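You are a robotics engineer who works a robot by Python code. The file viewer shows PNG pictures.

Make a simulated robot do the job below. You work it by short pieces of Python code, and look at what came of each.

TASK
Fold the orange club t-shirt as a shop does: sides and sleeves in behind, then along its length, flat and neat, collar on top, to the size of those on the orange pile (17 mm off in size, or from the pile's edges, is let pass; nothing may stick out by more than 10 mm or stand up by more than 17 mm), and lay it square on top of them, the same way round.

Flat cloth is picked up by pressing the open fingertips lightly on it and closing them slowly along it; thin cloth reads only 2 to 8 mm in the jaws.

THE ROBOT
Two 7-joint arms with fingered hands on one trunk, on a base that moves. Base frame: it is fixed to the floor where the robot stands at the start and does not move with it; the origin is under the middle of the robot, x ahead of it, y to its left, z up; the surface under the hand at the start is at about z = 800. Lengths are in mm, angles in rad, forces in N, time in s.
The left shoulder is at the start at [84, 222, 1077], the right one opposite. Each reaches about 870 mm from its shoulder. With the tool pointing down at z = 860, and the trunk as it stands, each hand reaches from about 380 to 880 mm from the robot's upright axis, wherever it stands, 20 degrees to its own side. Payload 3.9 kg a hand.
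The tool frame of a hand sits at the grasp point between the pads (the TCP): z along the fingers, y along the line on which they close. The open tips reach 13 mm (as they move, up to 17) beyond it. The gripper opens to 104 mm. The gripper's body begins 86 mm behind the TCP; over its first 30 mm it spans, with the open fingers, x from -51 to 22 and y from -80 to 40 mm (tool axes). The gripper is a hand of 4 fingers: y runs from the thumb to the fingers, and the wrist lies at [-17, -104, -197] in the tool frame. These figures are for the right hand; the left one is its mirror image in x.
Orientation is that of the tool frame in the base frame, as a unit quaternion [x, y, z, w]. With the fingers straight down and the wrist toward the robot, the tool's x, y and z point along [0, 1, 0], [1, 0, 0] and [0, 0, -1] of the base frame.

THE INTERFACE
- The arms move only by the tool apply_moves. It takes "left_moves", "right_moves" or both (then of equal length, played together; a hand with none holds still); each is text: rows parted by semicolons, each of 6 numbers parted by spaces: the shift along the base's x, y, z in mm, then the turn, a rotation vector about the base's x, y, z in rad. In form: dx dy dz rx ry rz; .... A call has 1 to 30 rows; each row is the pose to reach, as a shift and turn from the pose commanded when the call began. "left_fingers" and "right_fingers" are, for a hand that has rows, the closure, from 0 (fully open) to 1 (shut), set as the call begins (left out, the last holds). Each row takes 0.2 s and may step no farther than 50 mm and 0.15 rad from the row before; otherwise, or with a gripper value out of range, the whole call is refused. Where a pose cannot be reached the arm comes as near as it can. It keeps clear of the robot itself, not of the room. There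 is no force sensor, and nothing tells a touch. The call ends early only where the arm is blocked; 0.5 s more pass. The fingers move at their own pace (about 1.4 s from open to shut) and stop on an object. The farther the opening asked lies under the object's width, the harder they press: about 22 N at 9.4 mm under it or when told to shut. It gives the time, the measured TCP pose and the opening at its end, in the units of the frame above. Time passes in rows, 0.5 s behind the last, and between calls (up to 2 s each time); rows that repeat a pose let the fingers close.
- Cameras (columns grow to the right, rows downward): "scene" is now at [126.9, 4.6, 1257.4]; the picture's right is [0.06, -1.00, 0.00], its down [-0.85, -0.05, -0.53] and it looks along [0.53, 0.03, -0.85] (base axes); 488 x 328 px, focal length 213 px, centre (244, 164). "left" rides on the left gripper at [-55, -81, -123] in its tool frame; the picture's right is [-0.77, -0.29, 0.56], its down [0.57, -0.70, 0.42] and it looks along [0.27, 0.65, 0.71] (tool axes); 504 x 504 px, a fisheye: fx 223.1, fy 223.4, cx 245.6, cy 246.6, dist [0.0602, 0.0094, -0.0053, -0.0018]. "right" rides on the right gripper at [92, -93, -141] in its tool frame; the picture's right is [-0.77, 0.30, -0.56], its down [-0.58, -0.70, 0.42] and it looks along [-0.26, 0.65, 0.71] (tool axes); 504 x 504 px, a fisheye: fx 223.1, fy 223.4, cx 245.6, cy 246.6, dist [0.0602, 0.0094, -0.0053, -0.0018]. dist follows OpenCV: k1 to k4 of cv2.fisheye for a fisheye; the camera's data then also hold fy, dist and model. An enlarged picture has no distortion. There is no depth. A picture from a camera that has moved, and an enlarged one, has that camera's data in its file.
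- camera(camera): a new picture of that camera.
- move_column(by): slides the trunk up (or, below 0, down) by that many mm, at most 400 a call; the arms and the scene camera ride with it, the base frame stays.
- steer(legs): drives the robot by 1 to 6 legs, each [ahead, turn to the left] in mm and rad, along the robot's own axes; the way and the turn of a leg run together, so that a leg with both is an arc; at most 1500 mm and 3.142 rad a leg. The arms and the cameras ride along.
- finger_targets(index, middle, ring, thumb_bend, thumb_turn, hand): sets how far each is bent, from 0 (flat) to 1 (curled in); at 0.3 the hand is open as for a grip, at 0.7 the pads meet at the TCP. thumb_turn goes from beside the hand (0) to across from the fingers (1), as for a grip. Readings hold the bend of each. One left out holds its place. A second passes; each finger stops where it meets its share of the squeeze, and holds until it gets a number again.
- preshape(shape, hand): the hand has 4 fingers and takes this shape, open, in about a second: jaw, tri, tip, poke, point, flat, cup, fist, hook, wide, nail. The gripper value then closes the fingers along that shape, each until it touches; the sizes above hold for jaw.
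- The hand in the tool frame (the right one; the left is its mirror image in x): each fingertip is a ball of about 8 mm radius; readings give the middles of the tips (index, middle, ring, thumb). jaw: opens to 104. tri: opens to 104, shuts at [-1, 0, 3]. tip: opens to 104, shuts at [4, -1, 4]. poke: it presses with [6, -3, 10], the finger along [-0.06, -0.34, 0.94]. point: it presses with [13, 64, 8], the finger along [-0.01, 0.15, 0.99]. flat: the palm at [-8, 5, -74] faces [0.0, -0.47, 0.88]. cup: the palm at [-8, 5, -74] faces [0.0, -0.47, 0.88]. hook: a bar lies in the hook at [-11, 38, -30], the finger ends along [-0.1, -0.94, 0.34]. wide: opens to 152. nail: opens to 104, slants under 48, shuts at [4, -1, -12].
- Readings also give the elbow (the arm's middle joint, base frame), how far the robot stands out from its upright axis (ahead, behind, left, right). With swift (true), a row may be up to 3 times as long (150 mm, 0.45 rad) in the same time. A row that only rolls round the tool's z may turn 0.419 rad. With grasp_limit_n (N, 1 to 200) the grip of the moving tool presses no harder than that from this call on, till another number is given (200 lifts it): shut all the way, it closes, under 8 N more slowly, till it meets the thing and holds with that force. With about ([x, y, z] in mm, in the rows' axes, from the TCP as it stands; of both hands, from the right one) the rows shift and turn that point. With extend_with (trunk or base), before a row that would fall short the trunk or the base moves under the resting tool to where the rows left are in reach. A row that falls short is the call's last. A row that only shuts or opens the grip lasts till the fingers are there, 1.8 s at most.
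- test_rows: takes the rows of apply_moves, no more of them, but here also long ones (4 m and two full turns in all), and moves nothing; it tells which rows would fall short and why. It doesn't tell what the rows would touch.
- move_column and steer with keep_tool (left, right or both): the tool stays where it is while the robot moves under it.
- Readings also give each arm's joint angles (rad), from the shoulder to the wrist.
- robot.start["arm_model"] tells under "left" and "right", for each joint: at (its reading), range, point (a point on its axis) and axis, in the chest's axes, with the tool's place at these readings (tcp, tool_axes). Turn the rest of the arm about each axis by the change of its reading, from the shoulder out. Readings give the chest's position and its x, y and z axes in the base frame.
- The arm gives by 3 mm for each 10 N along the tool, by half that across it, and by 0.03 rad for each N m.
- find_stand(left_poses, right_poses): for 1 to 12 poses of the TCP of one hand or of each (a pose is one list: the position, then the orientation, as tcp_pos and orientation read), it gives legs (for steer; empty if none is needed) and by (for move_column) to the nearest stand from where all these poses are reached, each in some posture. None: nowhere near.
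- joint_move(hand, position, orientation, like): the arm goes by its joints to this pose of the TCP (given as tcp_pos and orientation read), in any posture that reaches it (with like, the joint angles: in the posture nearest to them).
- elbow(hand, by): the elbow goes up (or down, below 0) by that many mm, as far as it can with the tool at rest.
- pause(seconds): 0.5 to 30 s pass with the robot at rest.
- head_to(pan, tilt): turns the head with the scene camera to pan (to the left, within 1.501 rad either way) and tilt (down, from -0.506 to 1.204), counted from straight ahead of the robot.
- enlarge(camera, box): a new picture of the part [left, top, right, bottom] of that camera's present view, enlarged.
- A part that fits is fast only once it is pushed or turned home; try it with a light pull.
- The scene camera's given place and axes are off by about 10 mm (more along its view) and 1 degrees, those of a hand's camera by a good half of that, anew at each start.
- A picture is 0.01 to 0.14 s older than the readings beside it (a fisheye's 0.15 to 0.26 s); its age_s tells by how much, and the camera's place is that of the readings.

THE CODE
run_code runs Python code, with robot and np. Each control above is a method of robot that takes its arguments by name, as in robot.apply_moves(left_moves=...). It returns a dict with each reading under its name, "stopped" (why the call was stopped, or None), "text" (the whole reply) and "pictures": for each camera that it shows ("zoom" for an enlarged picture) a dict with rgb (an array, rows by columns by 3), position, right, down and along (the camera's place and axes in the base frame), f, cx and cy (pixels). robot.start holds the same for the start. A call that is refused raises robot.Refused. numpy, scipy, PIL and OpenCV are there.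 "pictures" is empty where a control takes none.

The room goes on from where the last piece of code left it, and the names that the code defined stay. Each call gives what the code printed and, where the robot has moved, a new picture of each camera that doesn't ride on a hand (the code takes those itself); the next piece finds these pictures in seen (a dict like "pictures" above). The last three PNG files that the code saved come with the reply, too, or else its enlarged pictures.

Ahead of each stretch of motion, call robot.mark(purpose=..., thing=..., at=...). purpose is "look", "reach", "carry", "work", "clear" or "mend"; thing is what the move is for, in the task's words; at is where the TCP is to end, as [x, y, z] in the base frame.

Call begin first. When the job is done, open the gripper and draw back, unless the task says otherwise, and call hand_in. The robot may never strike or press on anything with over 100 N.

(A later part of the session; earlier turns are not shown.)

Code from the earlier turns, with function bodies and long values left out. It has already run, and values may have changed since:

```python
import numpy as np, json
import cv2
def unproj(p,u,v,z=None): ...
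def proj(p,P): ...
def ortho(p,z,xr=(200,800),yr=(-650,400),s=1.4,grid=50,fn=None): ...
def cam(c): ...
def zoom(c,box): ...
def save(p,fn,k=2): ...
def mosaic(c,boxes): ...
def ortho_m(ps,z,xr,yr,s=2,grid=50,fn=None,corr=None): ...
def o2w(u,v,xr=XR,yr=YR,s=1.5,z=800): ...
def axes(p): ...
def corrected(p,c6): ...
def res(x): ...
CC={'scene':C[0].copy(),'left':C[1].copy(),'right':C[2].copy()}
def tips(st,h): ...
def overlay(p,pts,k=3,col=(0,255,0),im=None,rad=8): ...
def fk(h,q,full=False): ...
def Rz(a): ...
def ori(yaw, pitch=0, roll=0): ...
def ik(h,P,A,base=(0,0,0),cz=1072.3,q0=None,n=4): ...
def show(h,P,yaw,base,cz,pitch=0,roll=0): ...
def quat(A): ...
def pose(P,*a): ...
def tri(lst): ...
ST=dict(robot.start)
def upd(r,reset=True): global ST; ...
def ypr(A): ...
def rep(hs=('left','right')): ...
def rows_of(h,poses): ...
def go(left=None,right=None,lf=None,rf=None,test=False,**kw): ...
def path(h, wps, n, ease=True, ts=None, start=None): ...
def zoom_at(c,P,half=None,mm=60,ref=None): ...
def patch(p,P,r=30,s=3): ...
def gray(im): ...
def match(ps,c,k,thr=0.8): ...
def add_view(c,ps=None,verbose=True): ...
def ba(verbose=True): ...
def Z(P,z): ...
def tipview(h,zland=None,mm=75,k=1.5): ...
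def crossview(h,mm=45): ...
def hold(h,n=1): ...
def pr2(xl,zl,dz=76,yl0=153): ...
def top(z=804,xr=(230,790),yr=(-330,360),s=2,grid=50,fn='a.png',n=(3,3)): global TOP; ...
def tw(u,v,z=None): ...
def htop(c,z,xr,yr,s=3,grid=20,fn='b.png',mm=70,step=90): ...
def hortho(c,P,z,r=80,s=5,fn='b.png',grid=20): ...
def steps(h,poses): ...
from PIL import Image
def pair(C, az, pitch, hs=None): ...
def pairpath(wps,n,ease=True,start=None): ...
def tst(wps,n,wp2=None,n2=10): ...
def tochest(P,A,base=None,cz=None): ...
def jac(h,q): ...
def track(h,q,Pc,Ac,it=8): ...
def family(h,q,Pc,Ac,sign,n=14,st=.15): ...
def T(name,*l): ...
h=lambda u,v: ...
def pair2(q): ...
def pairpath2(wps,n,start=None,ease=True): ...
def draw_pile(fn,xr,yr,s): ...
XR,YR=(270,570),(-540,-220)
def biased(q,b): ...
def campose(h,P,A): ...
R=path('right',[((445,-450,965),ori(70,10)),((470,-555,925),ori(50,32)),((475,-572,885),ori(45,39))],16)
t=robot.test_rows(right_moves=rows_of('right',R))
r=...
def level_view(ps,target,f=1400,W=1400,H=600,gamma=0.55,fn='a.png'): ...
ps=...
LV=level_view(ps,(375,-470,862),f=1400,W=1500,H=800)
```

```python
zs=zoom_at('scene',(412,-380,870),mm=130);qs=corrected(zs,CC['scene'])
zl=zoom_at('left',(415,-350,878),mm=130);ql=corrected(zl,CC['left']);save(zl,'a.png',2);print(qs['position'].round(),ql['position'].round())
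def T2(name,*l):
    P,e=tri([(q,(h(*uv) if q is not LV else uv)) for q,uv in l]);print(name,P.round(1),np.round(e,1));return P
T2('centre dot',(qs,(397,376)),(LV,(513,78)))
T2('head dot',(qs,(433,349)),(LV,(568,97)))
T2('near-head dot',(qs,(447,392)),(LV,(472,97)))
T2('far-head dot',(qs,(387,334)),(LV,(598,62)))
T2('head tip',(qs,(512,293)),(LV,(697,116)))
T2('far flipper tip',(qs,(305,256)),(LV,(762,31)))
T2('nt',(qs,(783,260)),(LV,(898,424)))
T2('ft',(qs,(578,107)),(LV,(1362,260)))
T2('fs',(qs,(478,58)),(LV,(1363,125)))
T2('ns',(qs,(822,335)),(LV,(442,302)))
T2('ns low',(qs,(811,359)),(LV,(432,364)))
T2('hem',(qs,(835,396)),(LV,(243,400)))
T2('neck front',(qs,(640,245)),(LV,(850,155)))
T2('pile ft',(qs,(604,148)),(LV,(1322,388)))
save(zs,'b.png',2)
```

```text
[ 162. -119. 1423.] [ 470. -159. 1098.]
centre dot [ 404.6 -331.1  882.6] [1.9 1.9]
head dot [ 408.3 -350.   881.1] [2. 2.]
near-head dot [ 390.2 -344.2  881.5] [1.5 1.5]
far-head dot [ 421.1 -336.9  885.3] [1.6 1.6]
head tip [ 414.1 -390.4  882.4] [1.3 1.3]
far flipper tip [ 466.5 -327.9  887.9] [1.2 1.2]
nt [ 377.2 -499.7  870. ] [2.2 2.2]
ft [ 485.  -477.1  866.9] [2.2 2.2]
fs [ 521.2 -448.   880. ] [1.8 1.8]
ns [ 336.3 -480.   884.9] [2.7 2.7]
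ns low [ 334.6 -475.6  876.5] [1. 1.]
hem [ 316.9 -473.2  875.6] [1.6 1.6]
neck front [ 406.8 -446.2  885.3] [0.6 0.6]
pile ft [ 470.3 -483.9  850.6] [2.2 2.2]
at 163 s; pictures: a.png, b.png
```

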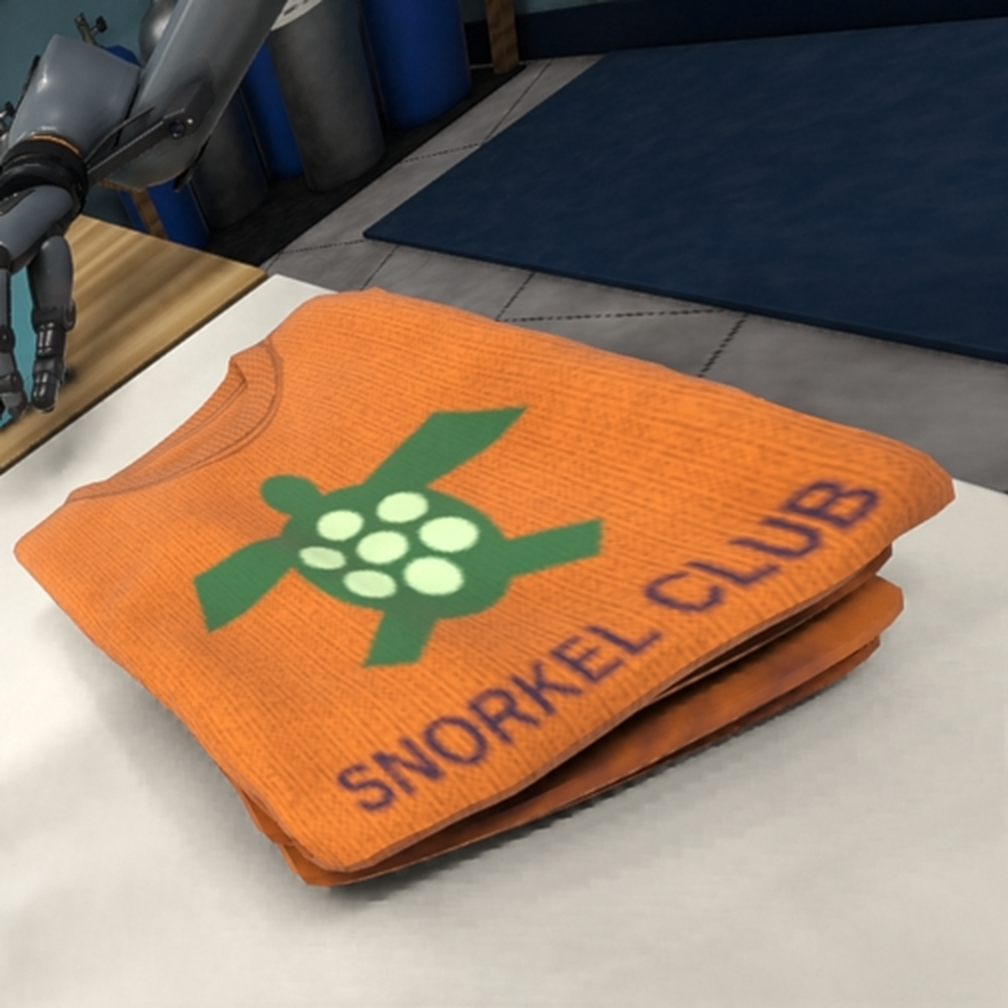

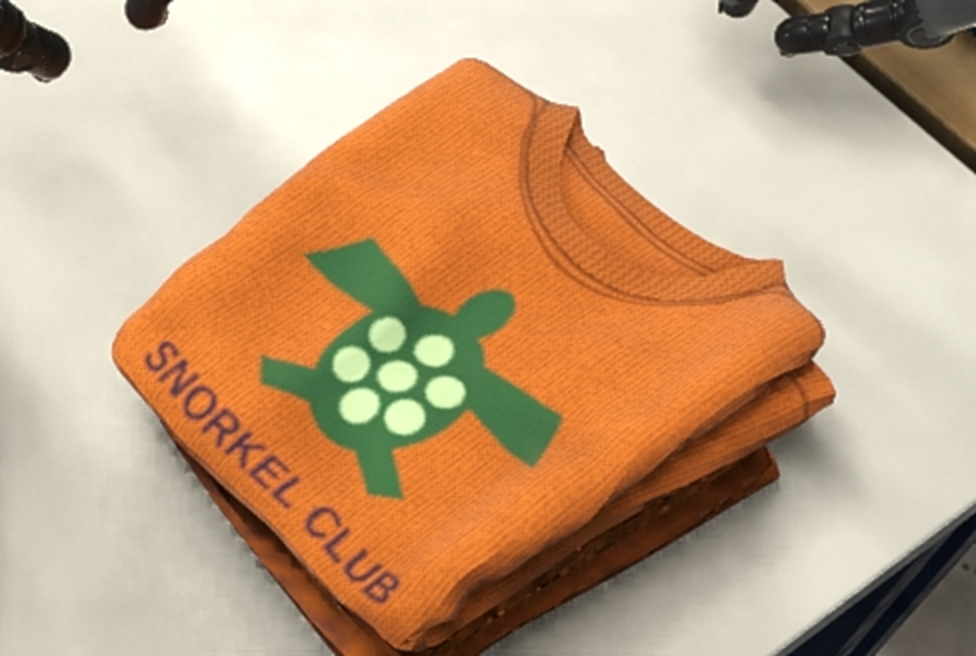

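```python
upd({});A45=ori(5,45)
R=path('right',[((390,-572,898),ori(30,42)),((302,-525,908),ori(12,45)),((296,-460,903),A45),((312,-455,897),A45)],13)
print(steps('right',R))
t=robot.test_rows(right_moves=rows_of('right',R));print(t['text'][:400])
if 'every row' in t['text']:
    robot.mark(purpose='mend',thing='near edge of the chest half of the t-shirt',at=[346,-452,884])
    r=go(None,R,rf=0.76);rep(('right',))
    Image.fromarray(tipview('right',mm=55,k=2)).save('a.png');save(zoom_at('scene',(335,-440,880),mm=70),'b.png',2)
    ps=[corrected(cam('right'),CC['right'])]+[corrected(zoom_at('right',P,mm=m),CC['right']) for P,m in (((325,-320,870),55),((330,-430,875),55))]
    LV=level_view(ps,(330,-385,872),f=850,W=1500,H=600,gamma=.7,fn='c.png');print(LV['position'].round())
```

```text
(np.float64(30.8), 0.079)
every row is in reach
right fingertips at the last pose, as now bent (base frame): [[327.0, -446.0, 907.0], [328.0, -465.0, 907.0], [327.0, -485.0, 910.0], [300.0, -456.0, 881.0]]
t 166.0 stopped None base [49.1, -51.4, -0.589] chest [48.6, -51.4, 1242.3]
right [311.5, -454.9, 897.1] ypr [ 4.9 45.1  0.2] d [-0.5  0.1  0.1] w 24.9 q [-0.159, 1.428, -0.742, 2.274, 1.382, 0.449, -0.503] elb [-176.2, -511.1, 1179.9]
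   tips [[9.1, 19.6, 3.8], [-10.5, 20.1, 5.1], [-30.6, 19.7, 0.1], [0.6, -20.0, 2.0]] z [908.3 907.7 910.9 881.5]
[ 130. -407.  936.]
at 166 s; pictures: scene, a.png, b.png, c.png
```

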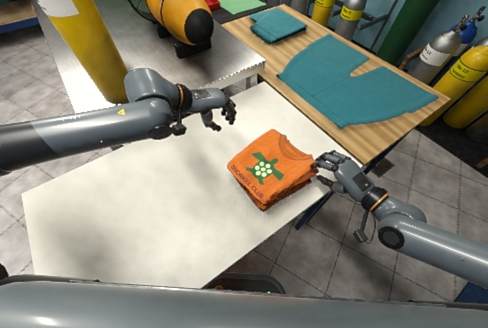

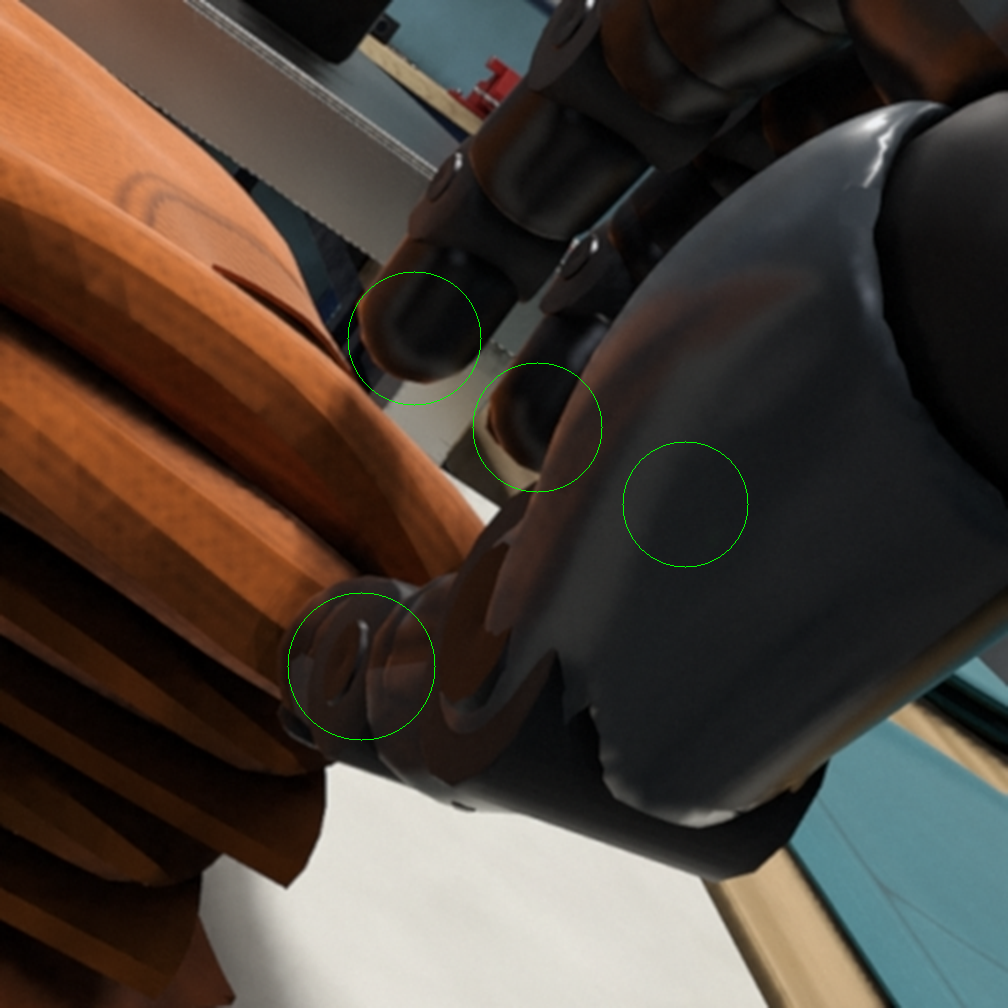

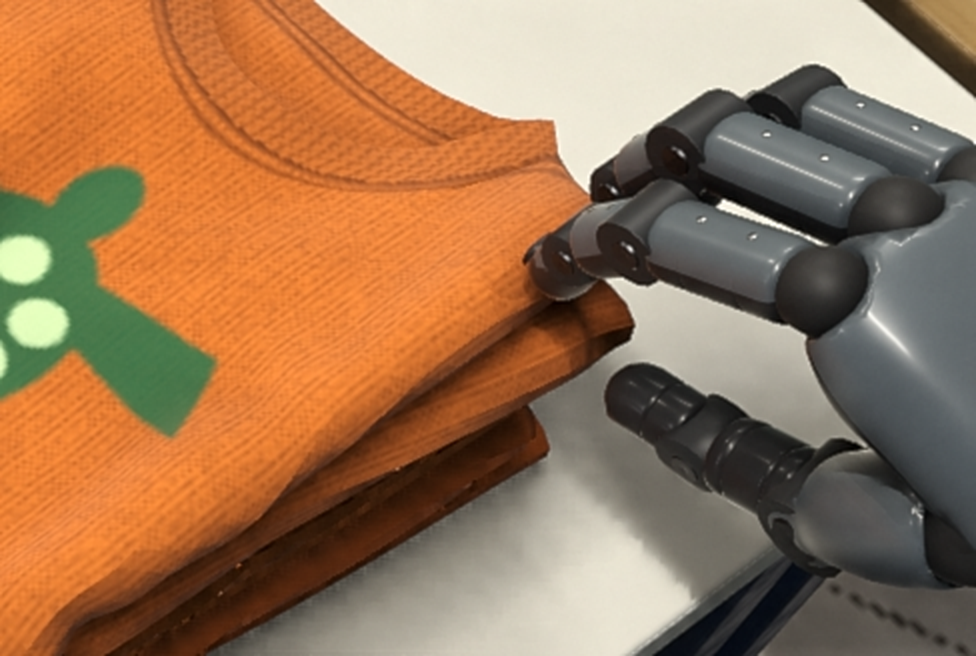

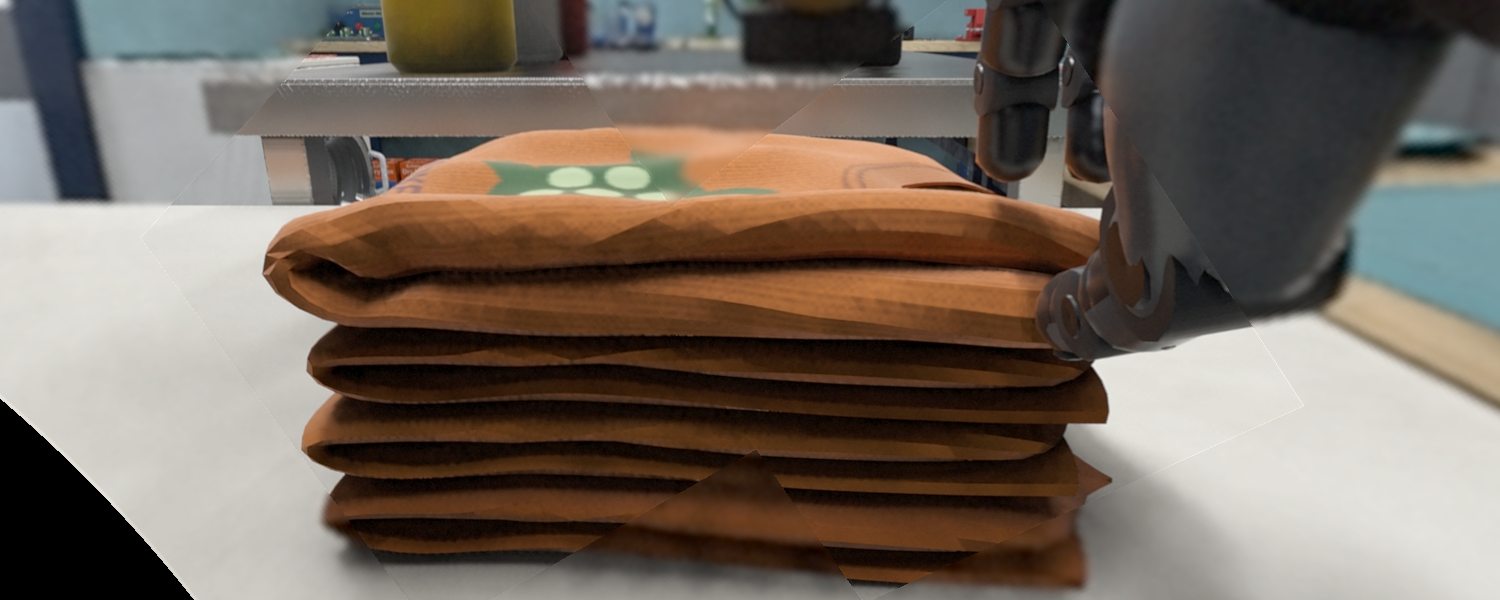

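```python
R=path('right',[((326,-454,896.5),A45),((338,-453,894),A45),((348,-452,893),A45)],6)
robot.mark(purpose='mend',thing='near edge of the chest half of the t-shirt',at=[348,-452,893])
r=go(None,R);rep(('right',))
def sideview(fn='c.png',tgt=(330,-385,872),f=850):
    ps=[corrected(cam('right'),CC['right'])]+[corrected(zoom_at('right',P,mm=m),CC['right']) for P,m in (((325,-320,870),55),((330,-430,875),55))]
    return level_view(ps,tgt,f=f,W=1500,H=600,gamma=.7,fn=fn)
Image.fromarray(tipview('right',mm=45,k=2)).save('a.png');save(zoom_at('scene',(335,-440,880),mm=70),'b.png',2);LV=sideview(f=750)
```

```text
t 167.5 stopped None base [49.1, -51.4, -0.589] chest [48.7, -51.5, 1242.3]
right [347.5, -452.3, 893.3] ypr [ 5.  45.1  0.2] d [-0.5 -0.3  0.3] w 24.9 q [-0.086, 1.299, -0.717, 2.225, 1.501, 0.326, -0.63] elb [-162.0, -508.0, 1144.1]
   tips [[9.1, 19.6, 3.8], [-10.5, 20.1, 5.1], [-30.6, 19.7, 0.1], [0.6, -20.0, 2.0]] z [904.5 903.9 907.1 877.7]
at 168 s; pictures: scene, a.png, b.png, c.png
```

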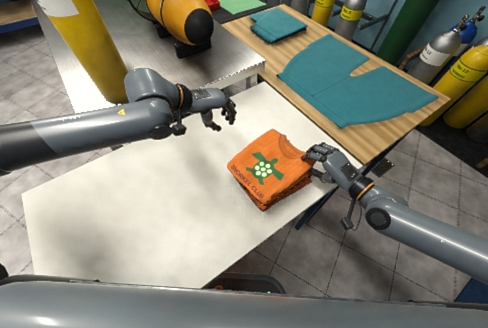

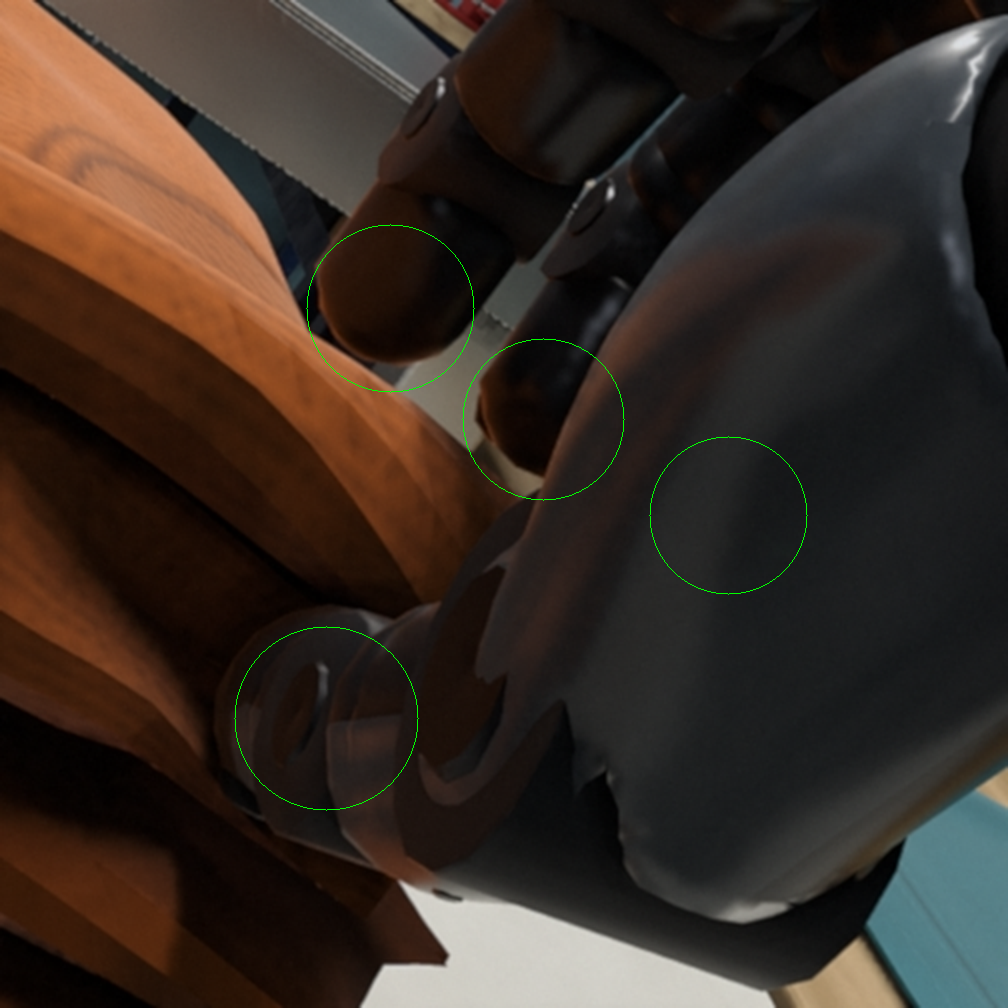

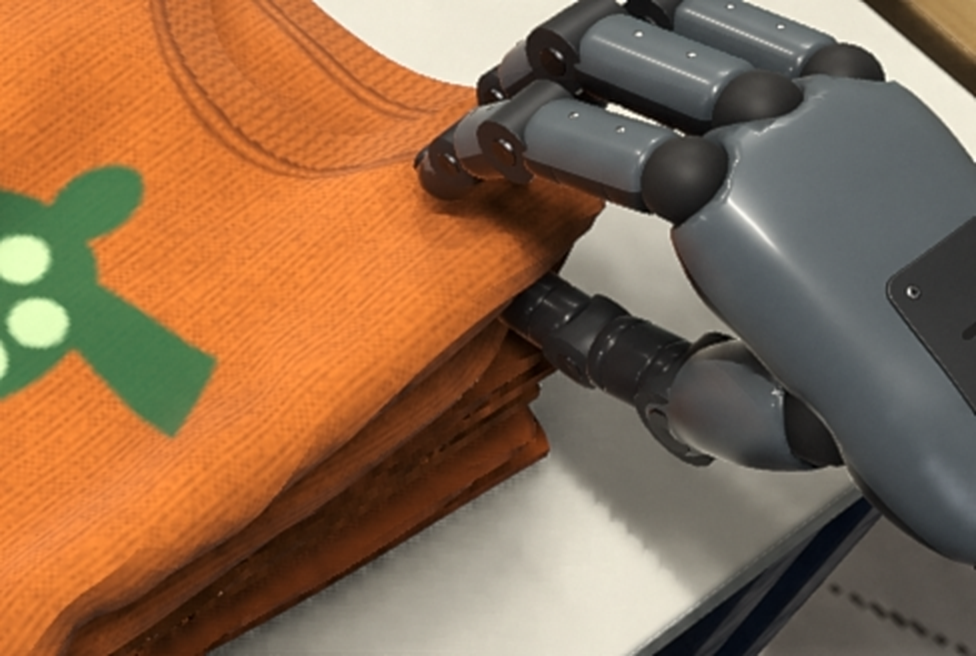

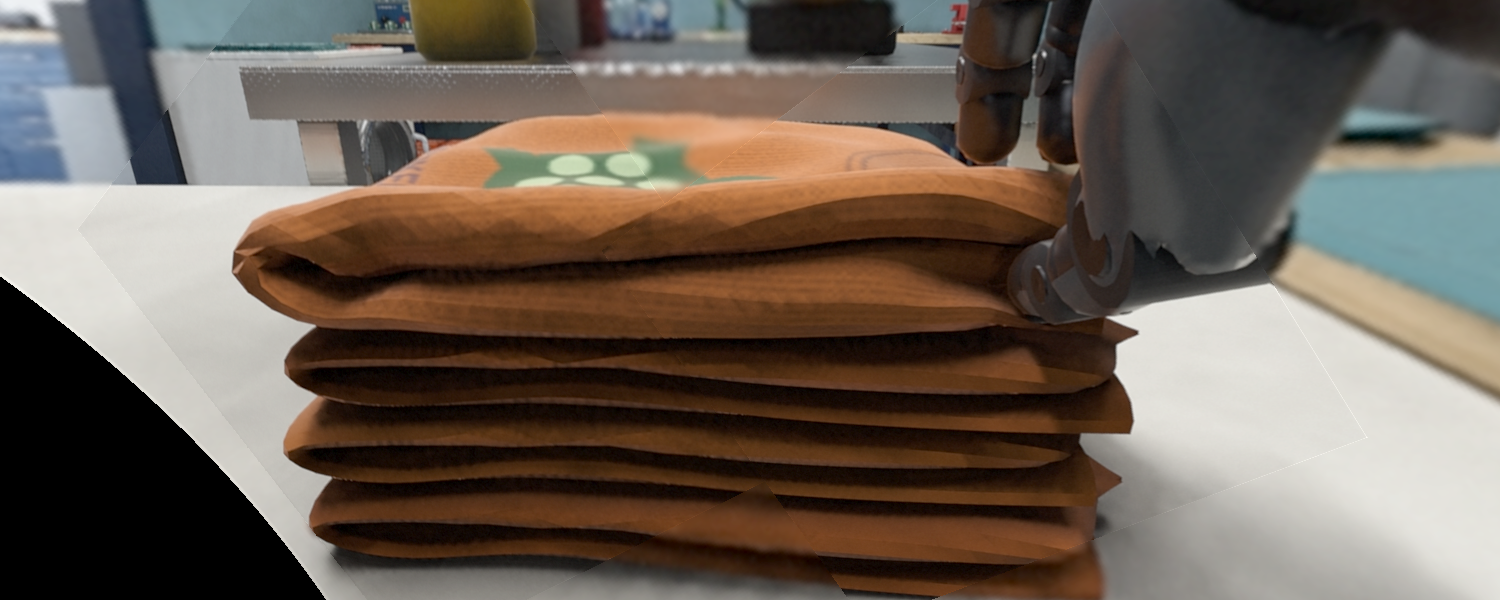

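```python
R=[(np.array(P,float),A45) for P in((346.5,-452,894),(345,-452,895),(345,-452,895),(345,-452,895),(345,-452,895))]
r=go(None,R,rf=1,grasp_limit_n=8);rep(('right',))
Image.fromarray(tipview('right',mm=45,k=2)).save('a.png');save(zoom_at('scene',(335,-440,880),mm=70),'b.png',2);LV=sideview(f=750)
```

```text
t 169.1 stopped None base [49.1, -51.4, -0.589] chest [48.8, -51.6, 1242.3]
right [344.7, -451.9, 895.0] ypr [ 5.  45.1  0.2] d [-0.3  0.1  0. ] w 0.0 q [-0.096, 1.311, -0.712, 2.236, 1.499, 0.333, -0.625] elb [-163.9, -507.9, 1148.0]
   tips [[6.3, 5.7, 3.9], [-10.7, 3.5, 5.9], [-29.8, 2.3, -0.1], [0.3, -12.6, 4.3]] z [896.3 893.3 896.6 883. ]
at 169 s; pictures: scene, a.png, b.png, c.png
```

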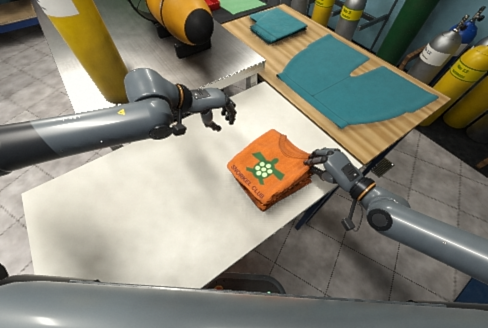

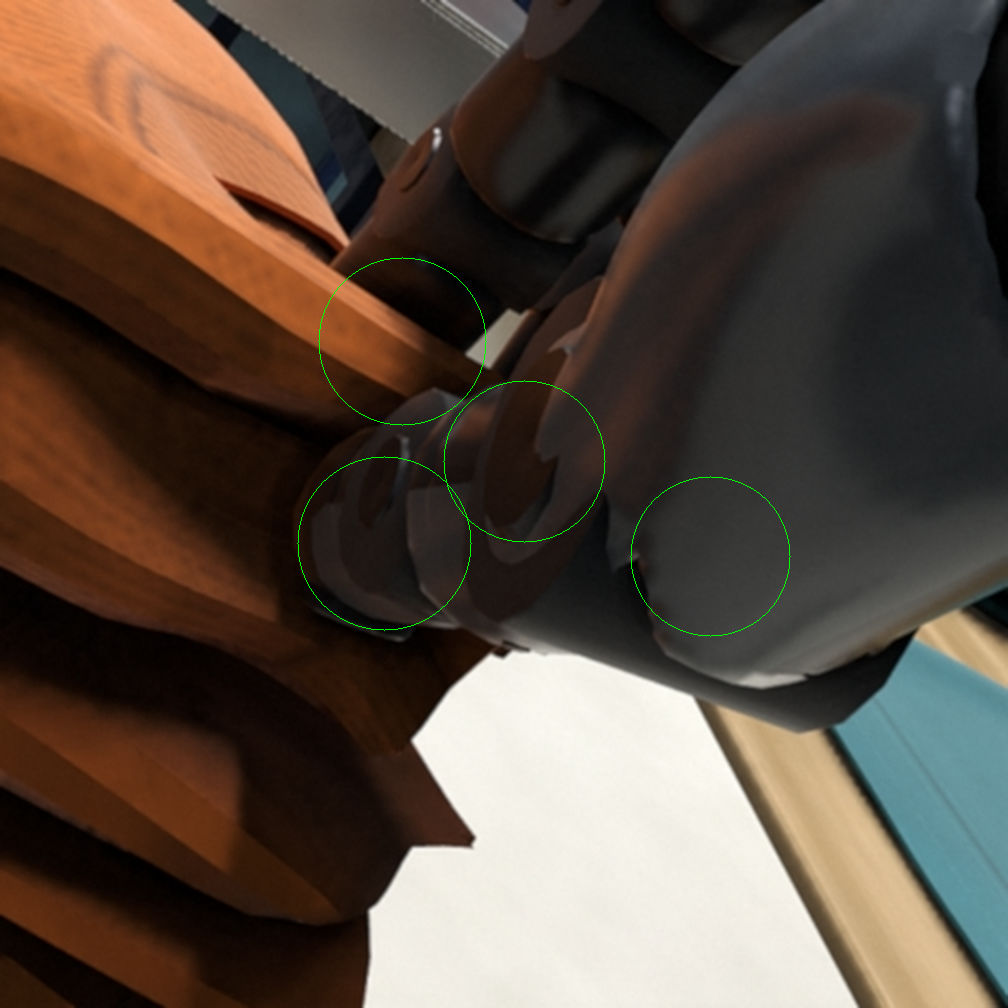

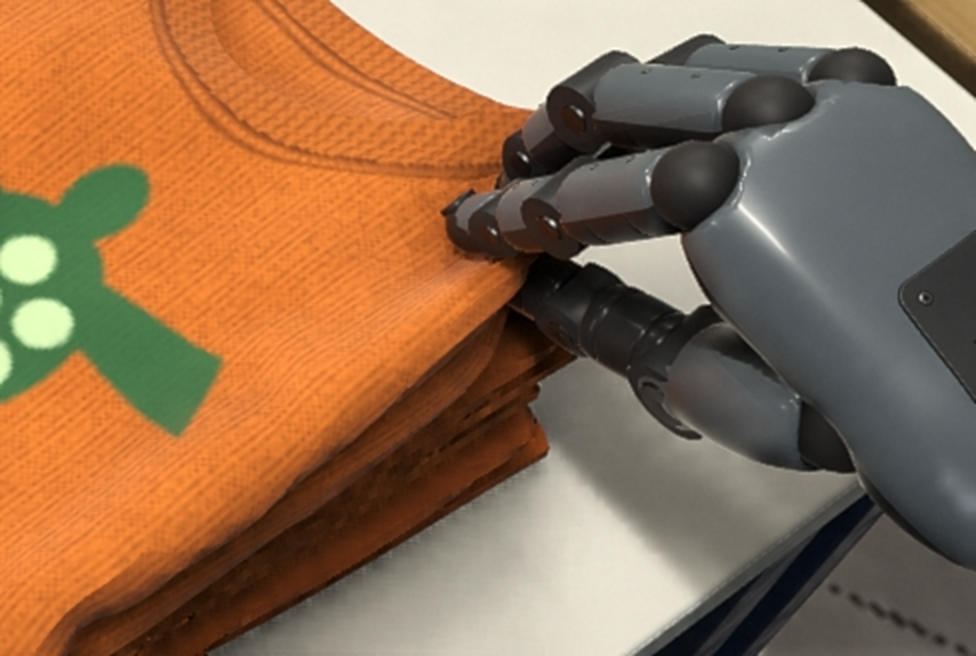

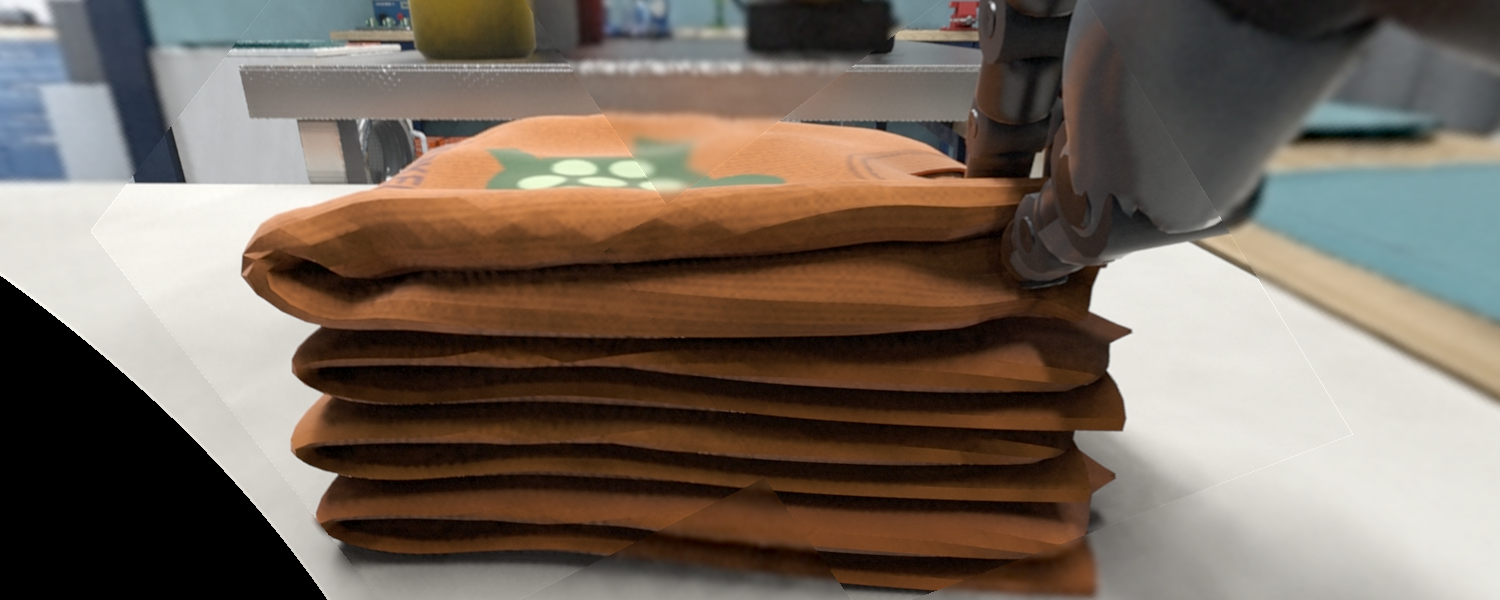

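```python
robot.mark(purpose='mend',thing='chest half of the t-shirt (square it over the lower half)',at=[331,-445,900])
R=path('right',[((342,-450.5,900),A45),((331,-445,901),ori(2,45))],6)
r=go(None,R,grasp_limit_n=10);rep(('right',))
Image.fromarray(tipview('right',mm=45,k=2)).save('a.png');top(z=880,xr=XR,yr=YR,s=3,grid=20,fn='b.png');draw_pile('b.png',XR,YR,3);LV=sideview(f=750)
```

```text
t 170.7 stopped None base [49.1, -51.4, -0.589] chest [49.0, -51.7, 1240.7]
right [331.3, -445.5, 901.3] ypr [ 2.  45.  -0.2] d [ 0.3 -0.5  0.3] w 0.0 q [-0.152, 1.36, -0.667, 2.318, 1.714, 0.386, -0.822] elb [-173.0, -506.9, 1161.0]
   tips [[6.3, 5.7, 3.9], [-10.9, 5.1, 6.4], [-28.2, -0.4, 0.2], [0.4, -12.3, 4.6]] z [902.6 900.4 901.  889.3]
at 171 s; pictures: scene, a.png, b.png, c.png
```

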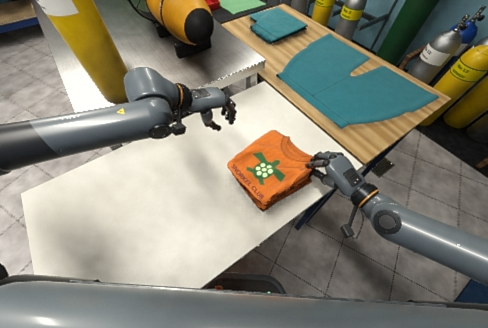

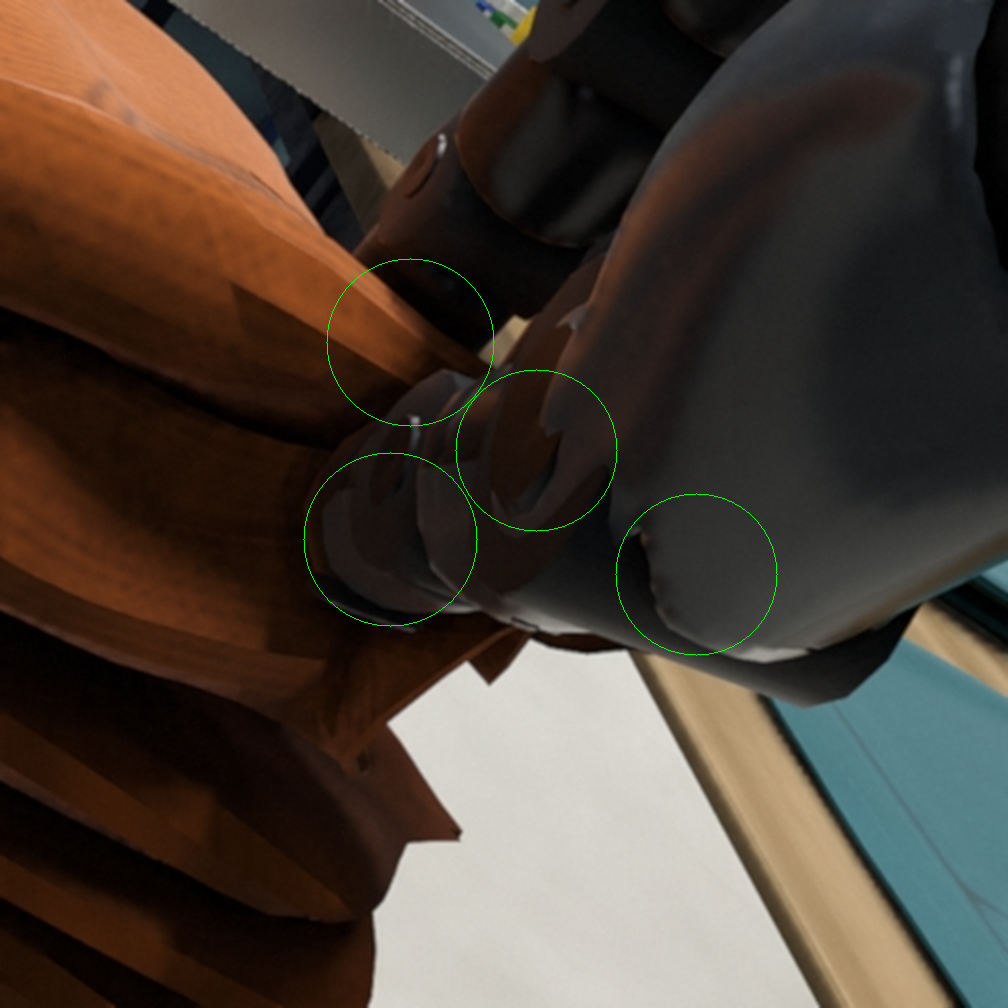

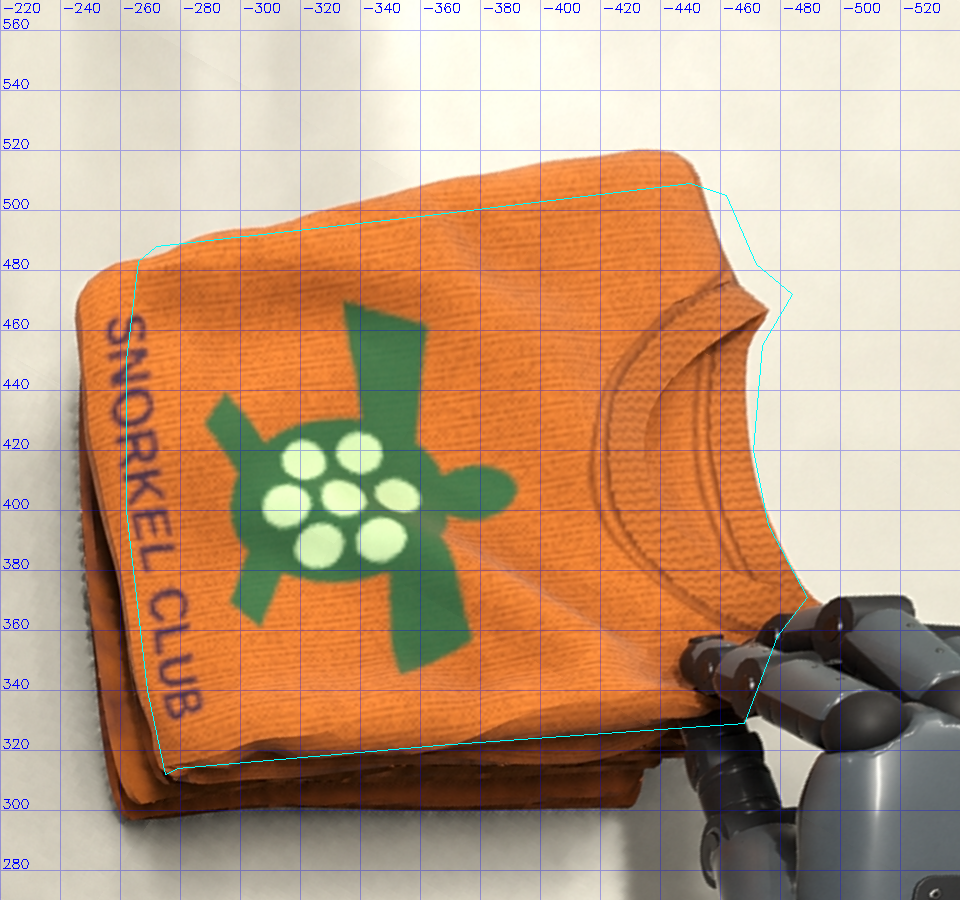

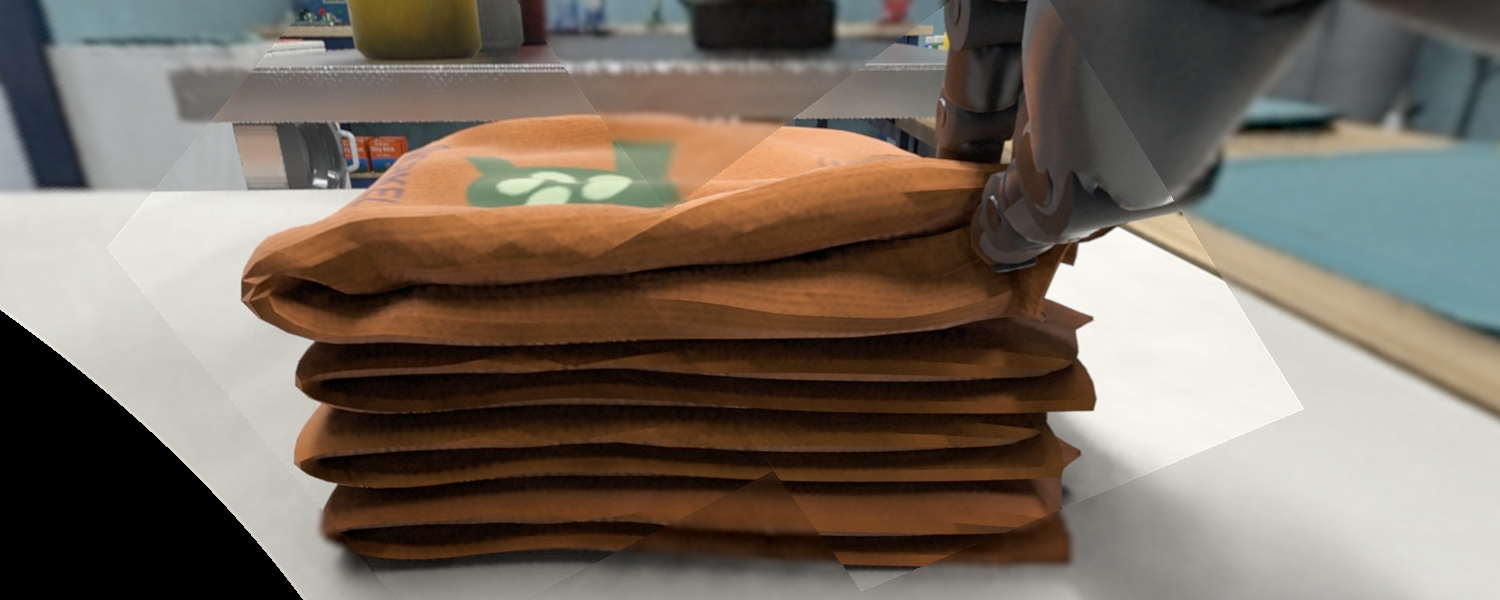

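```python
A45=ori(2,45)
R=[(np.array(P,float),A45) for P in((336,-445,903),(339,-445,904.5),(339,-445,904.5))]
robot.mark(purpose='mend',thing='hem flap under the chest half',at=[339,-445,904.5])
r=go(None,R,rf=0.8);rep(('right',));print(tips(ST,'right').round(1))
Image.fromarray(tipview('right',mm=45,k=2)).save('a.png');save(zoom_at('scene',(335,-440,880),mm=70),'b.png',2);LV=sideview(f=750)
```

```text
t 171.7 stopped None base [49.1, -51.4, -0.589] chest [48.9, -51.8, 1240.7]
right [338.7, -444.8, 905.1] ypr [ 2.1 45.  -0.3] d [-0.3  0.2  0.6] w 20.9 q [-0.126, 1.353, -0.663, 2.318, 1.777, 0.37, -0.869] elb [-168.9, -509.0, 1159.2]
   tips [[8.2, 19.2, 3.1], [-11.2, 19.0, 3.7], [-31.7, 19.0, 0.2], [0.0, -20.1, 3.5]] z [916.4 915.9 918.5 888.4]
[[ 354.2 -436.   916.4]
 [ 355.1 -455.4  915.9]
 [ 353.3 -476.   918.5]
 [ 327.  -445.3  888.4]]
at 172 s; pictures: scene, a.png, b.png, c.png
```

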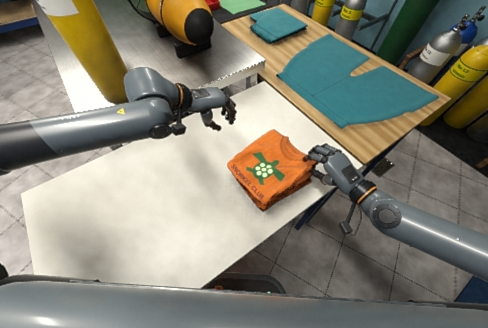

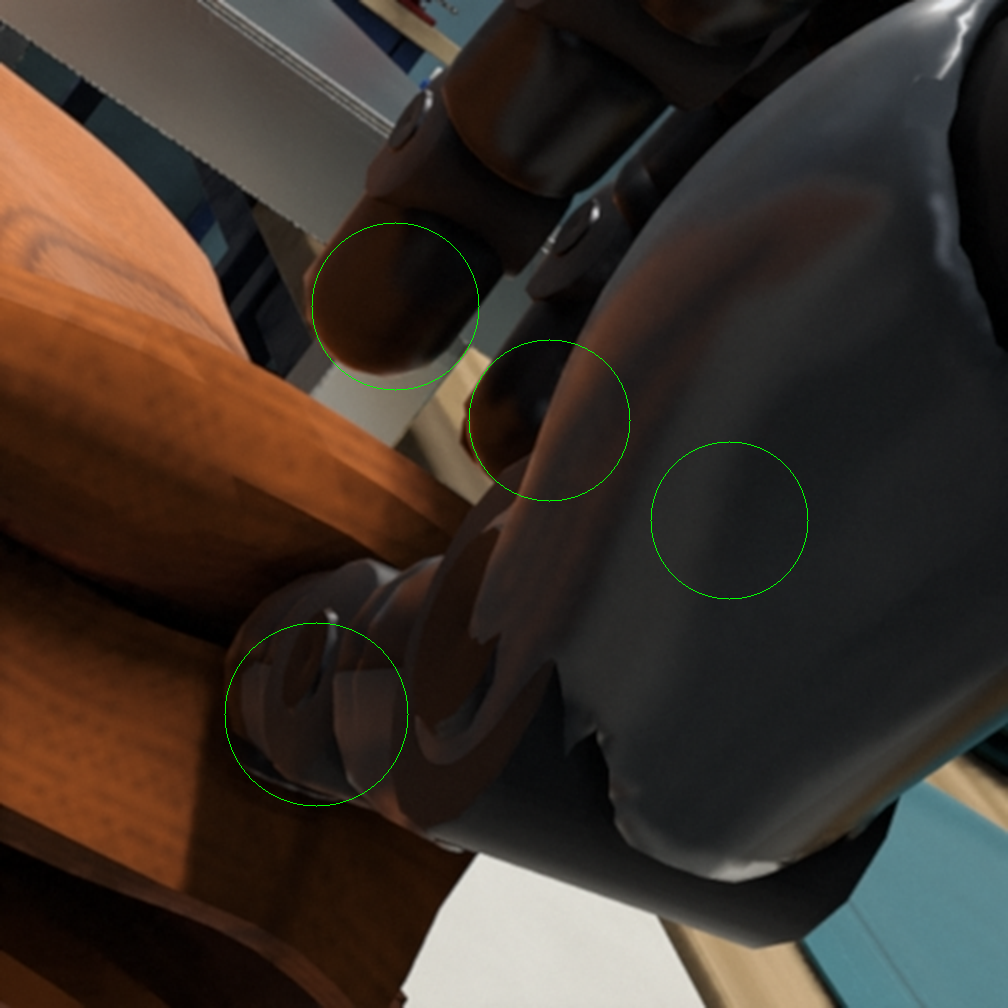

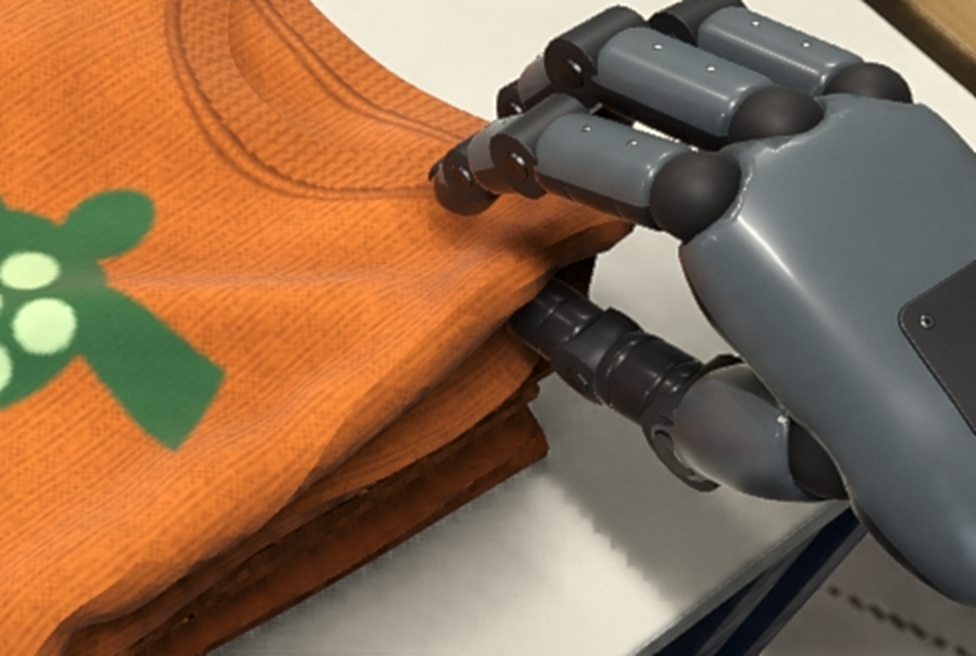

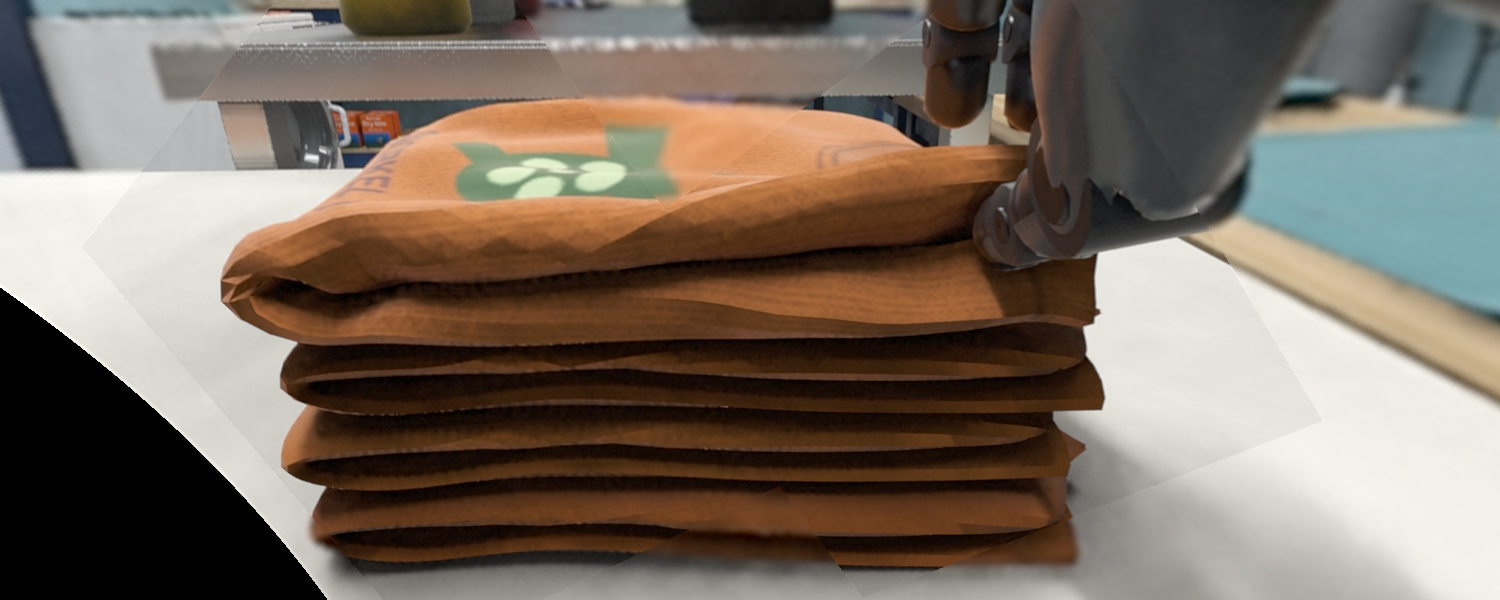

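```python
W=[(339,-446,900),(340,-447,896),(345,-447,895.5),(351,-447,895.5),(352,-447,897),(351,-447,903),(346,-446,906),(337,-445,906),(326,-445,905),(314,-445,905),(306,-445,906)]
R=[(np.array(P,float),A45) for P in W]
robot.mark(purpose='mend',thing='hem flap under the chest half',at=[306,-445,906])
r=go(None,R);rep(('right',))
save(zoom_at('scene',(335,-440,880),mm=70),'a.png',2);top(z=880,xr=XR,yr=YR,s=3,grid=20,fn='b.png');draw_pile('b.png',XR,YR,3);LV=sideview(f=850)
```

```text
t 174.4 stopped None base [49.1, -51.4, -0.589] chest [49.0, -51.8, 1240.7]
right [306.2, -445.1, 906.2] ypr [ 2.2 44.9 -0.4] d [ 0.2 -0.1  0.2] w 21.2 q [-0.241, 1.442, -0.646, 2.363, 1.606, 0.452, -0.717] elb [-184.9, -505.8, 1185.1]
   tips [[7.8, 17.8, 4.5], [-11.2, 19.0, 3.7], [-31.2, 18.3, 0.5], [-0.1, -18.6, 2.8]] z [915.5 917.  918.9 891.1]
at 174 s; pictures: scene, a.png, b.png, c.png
```

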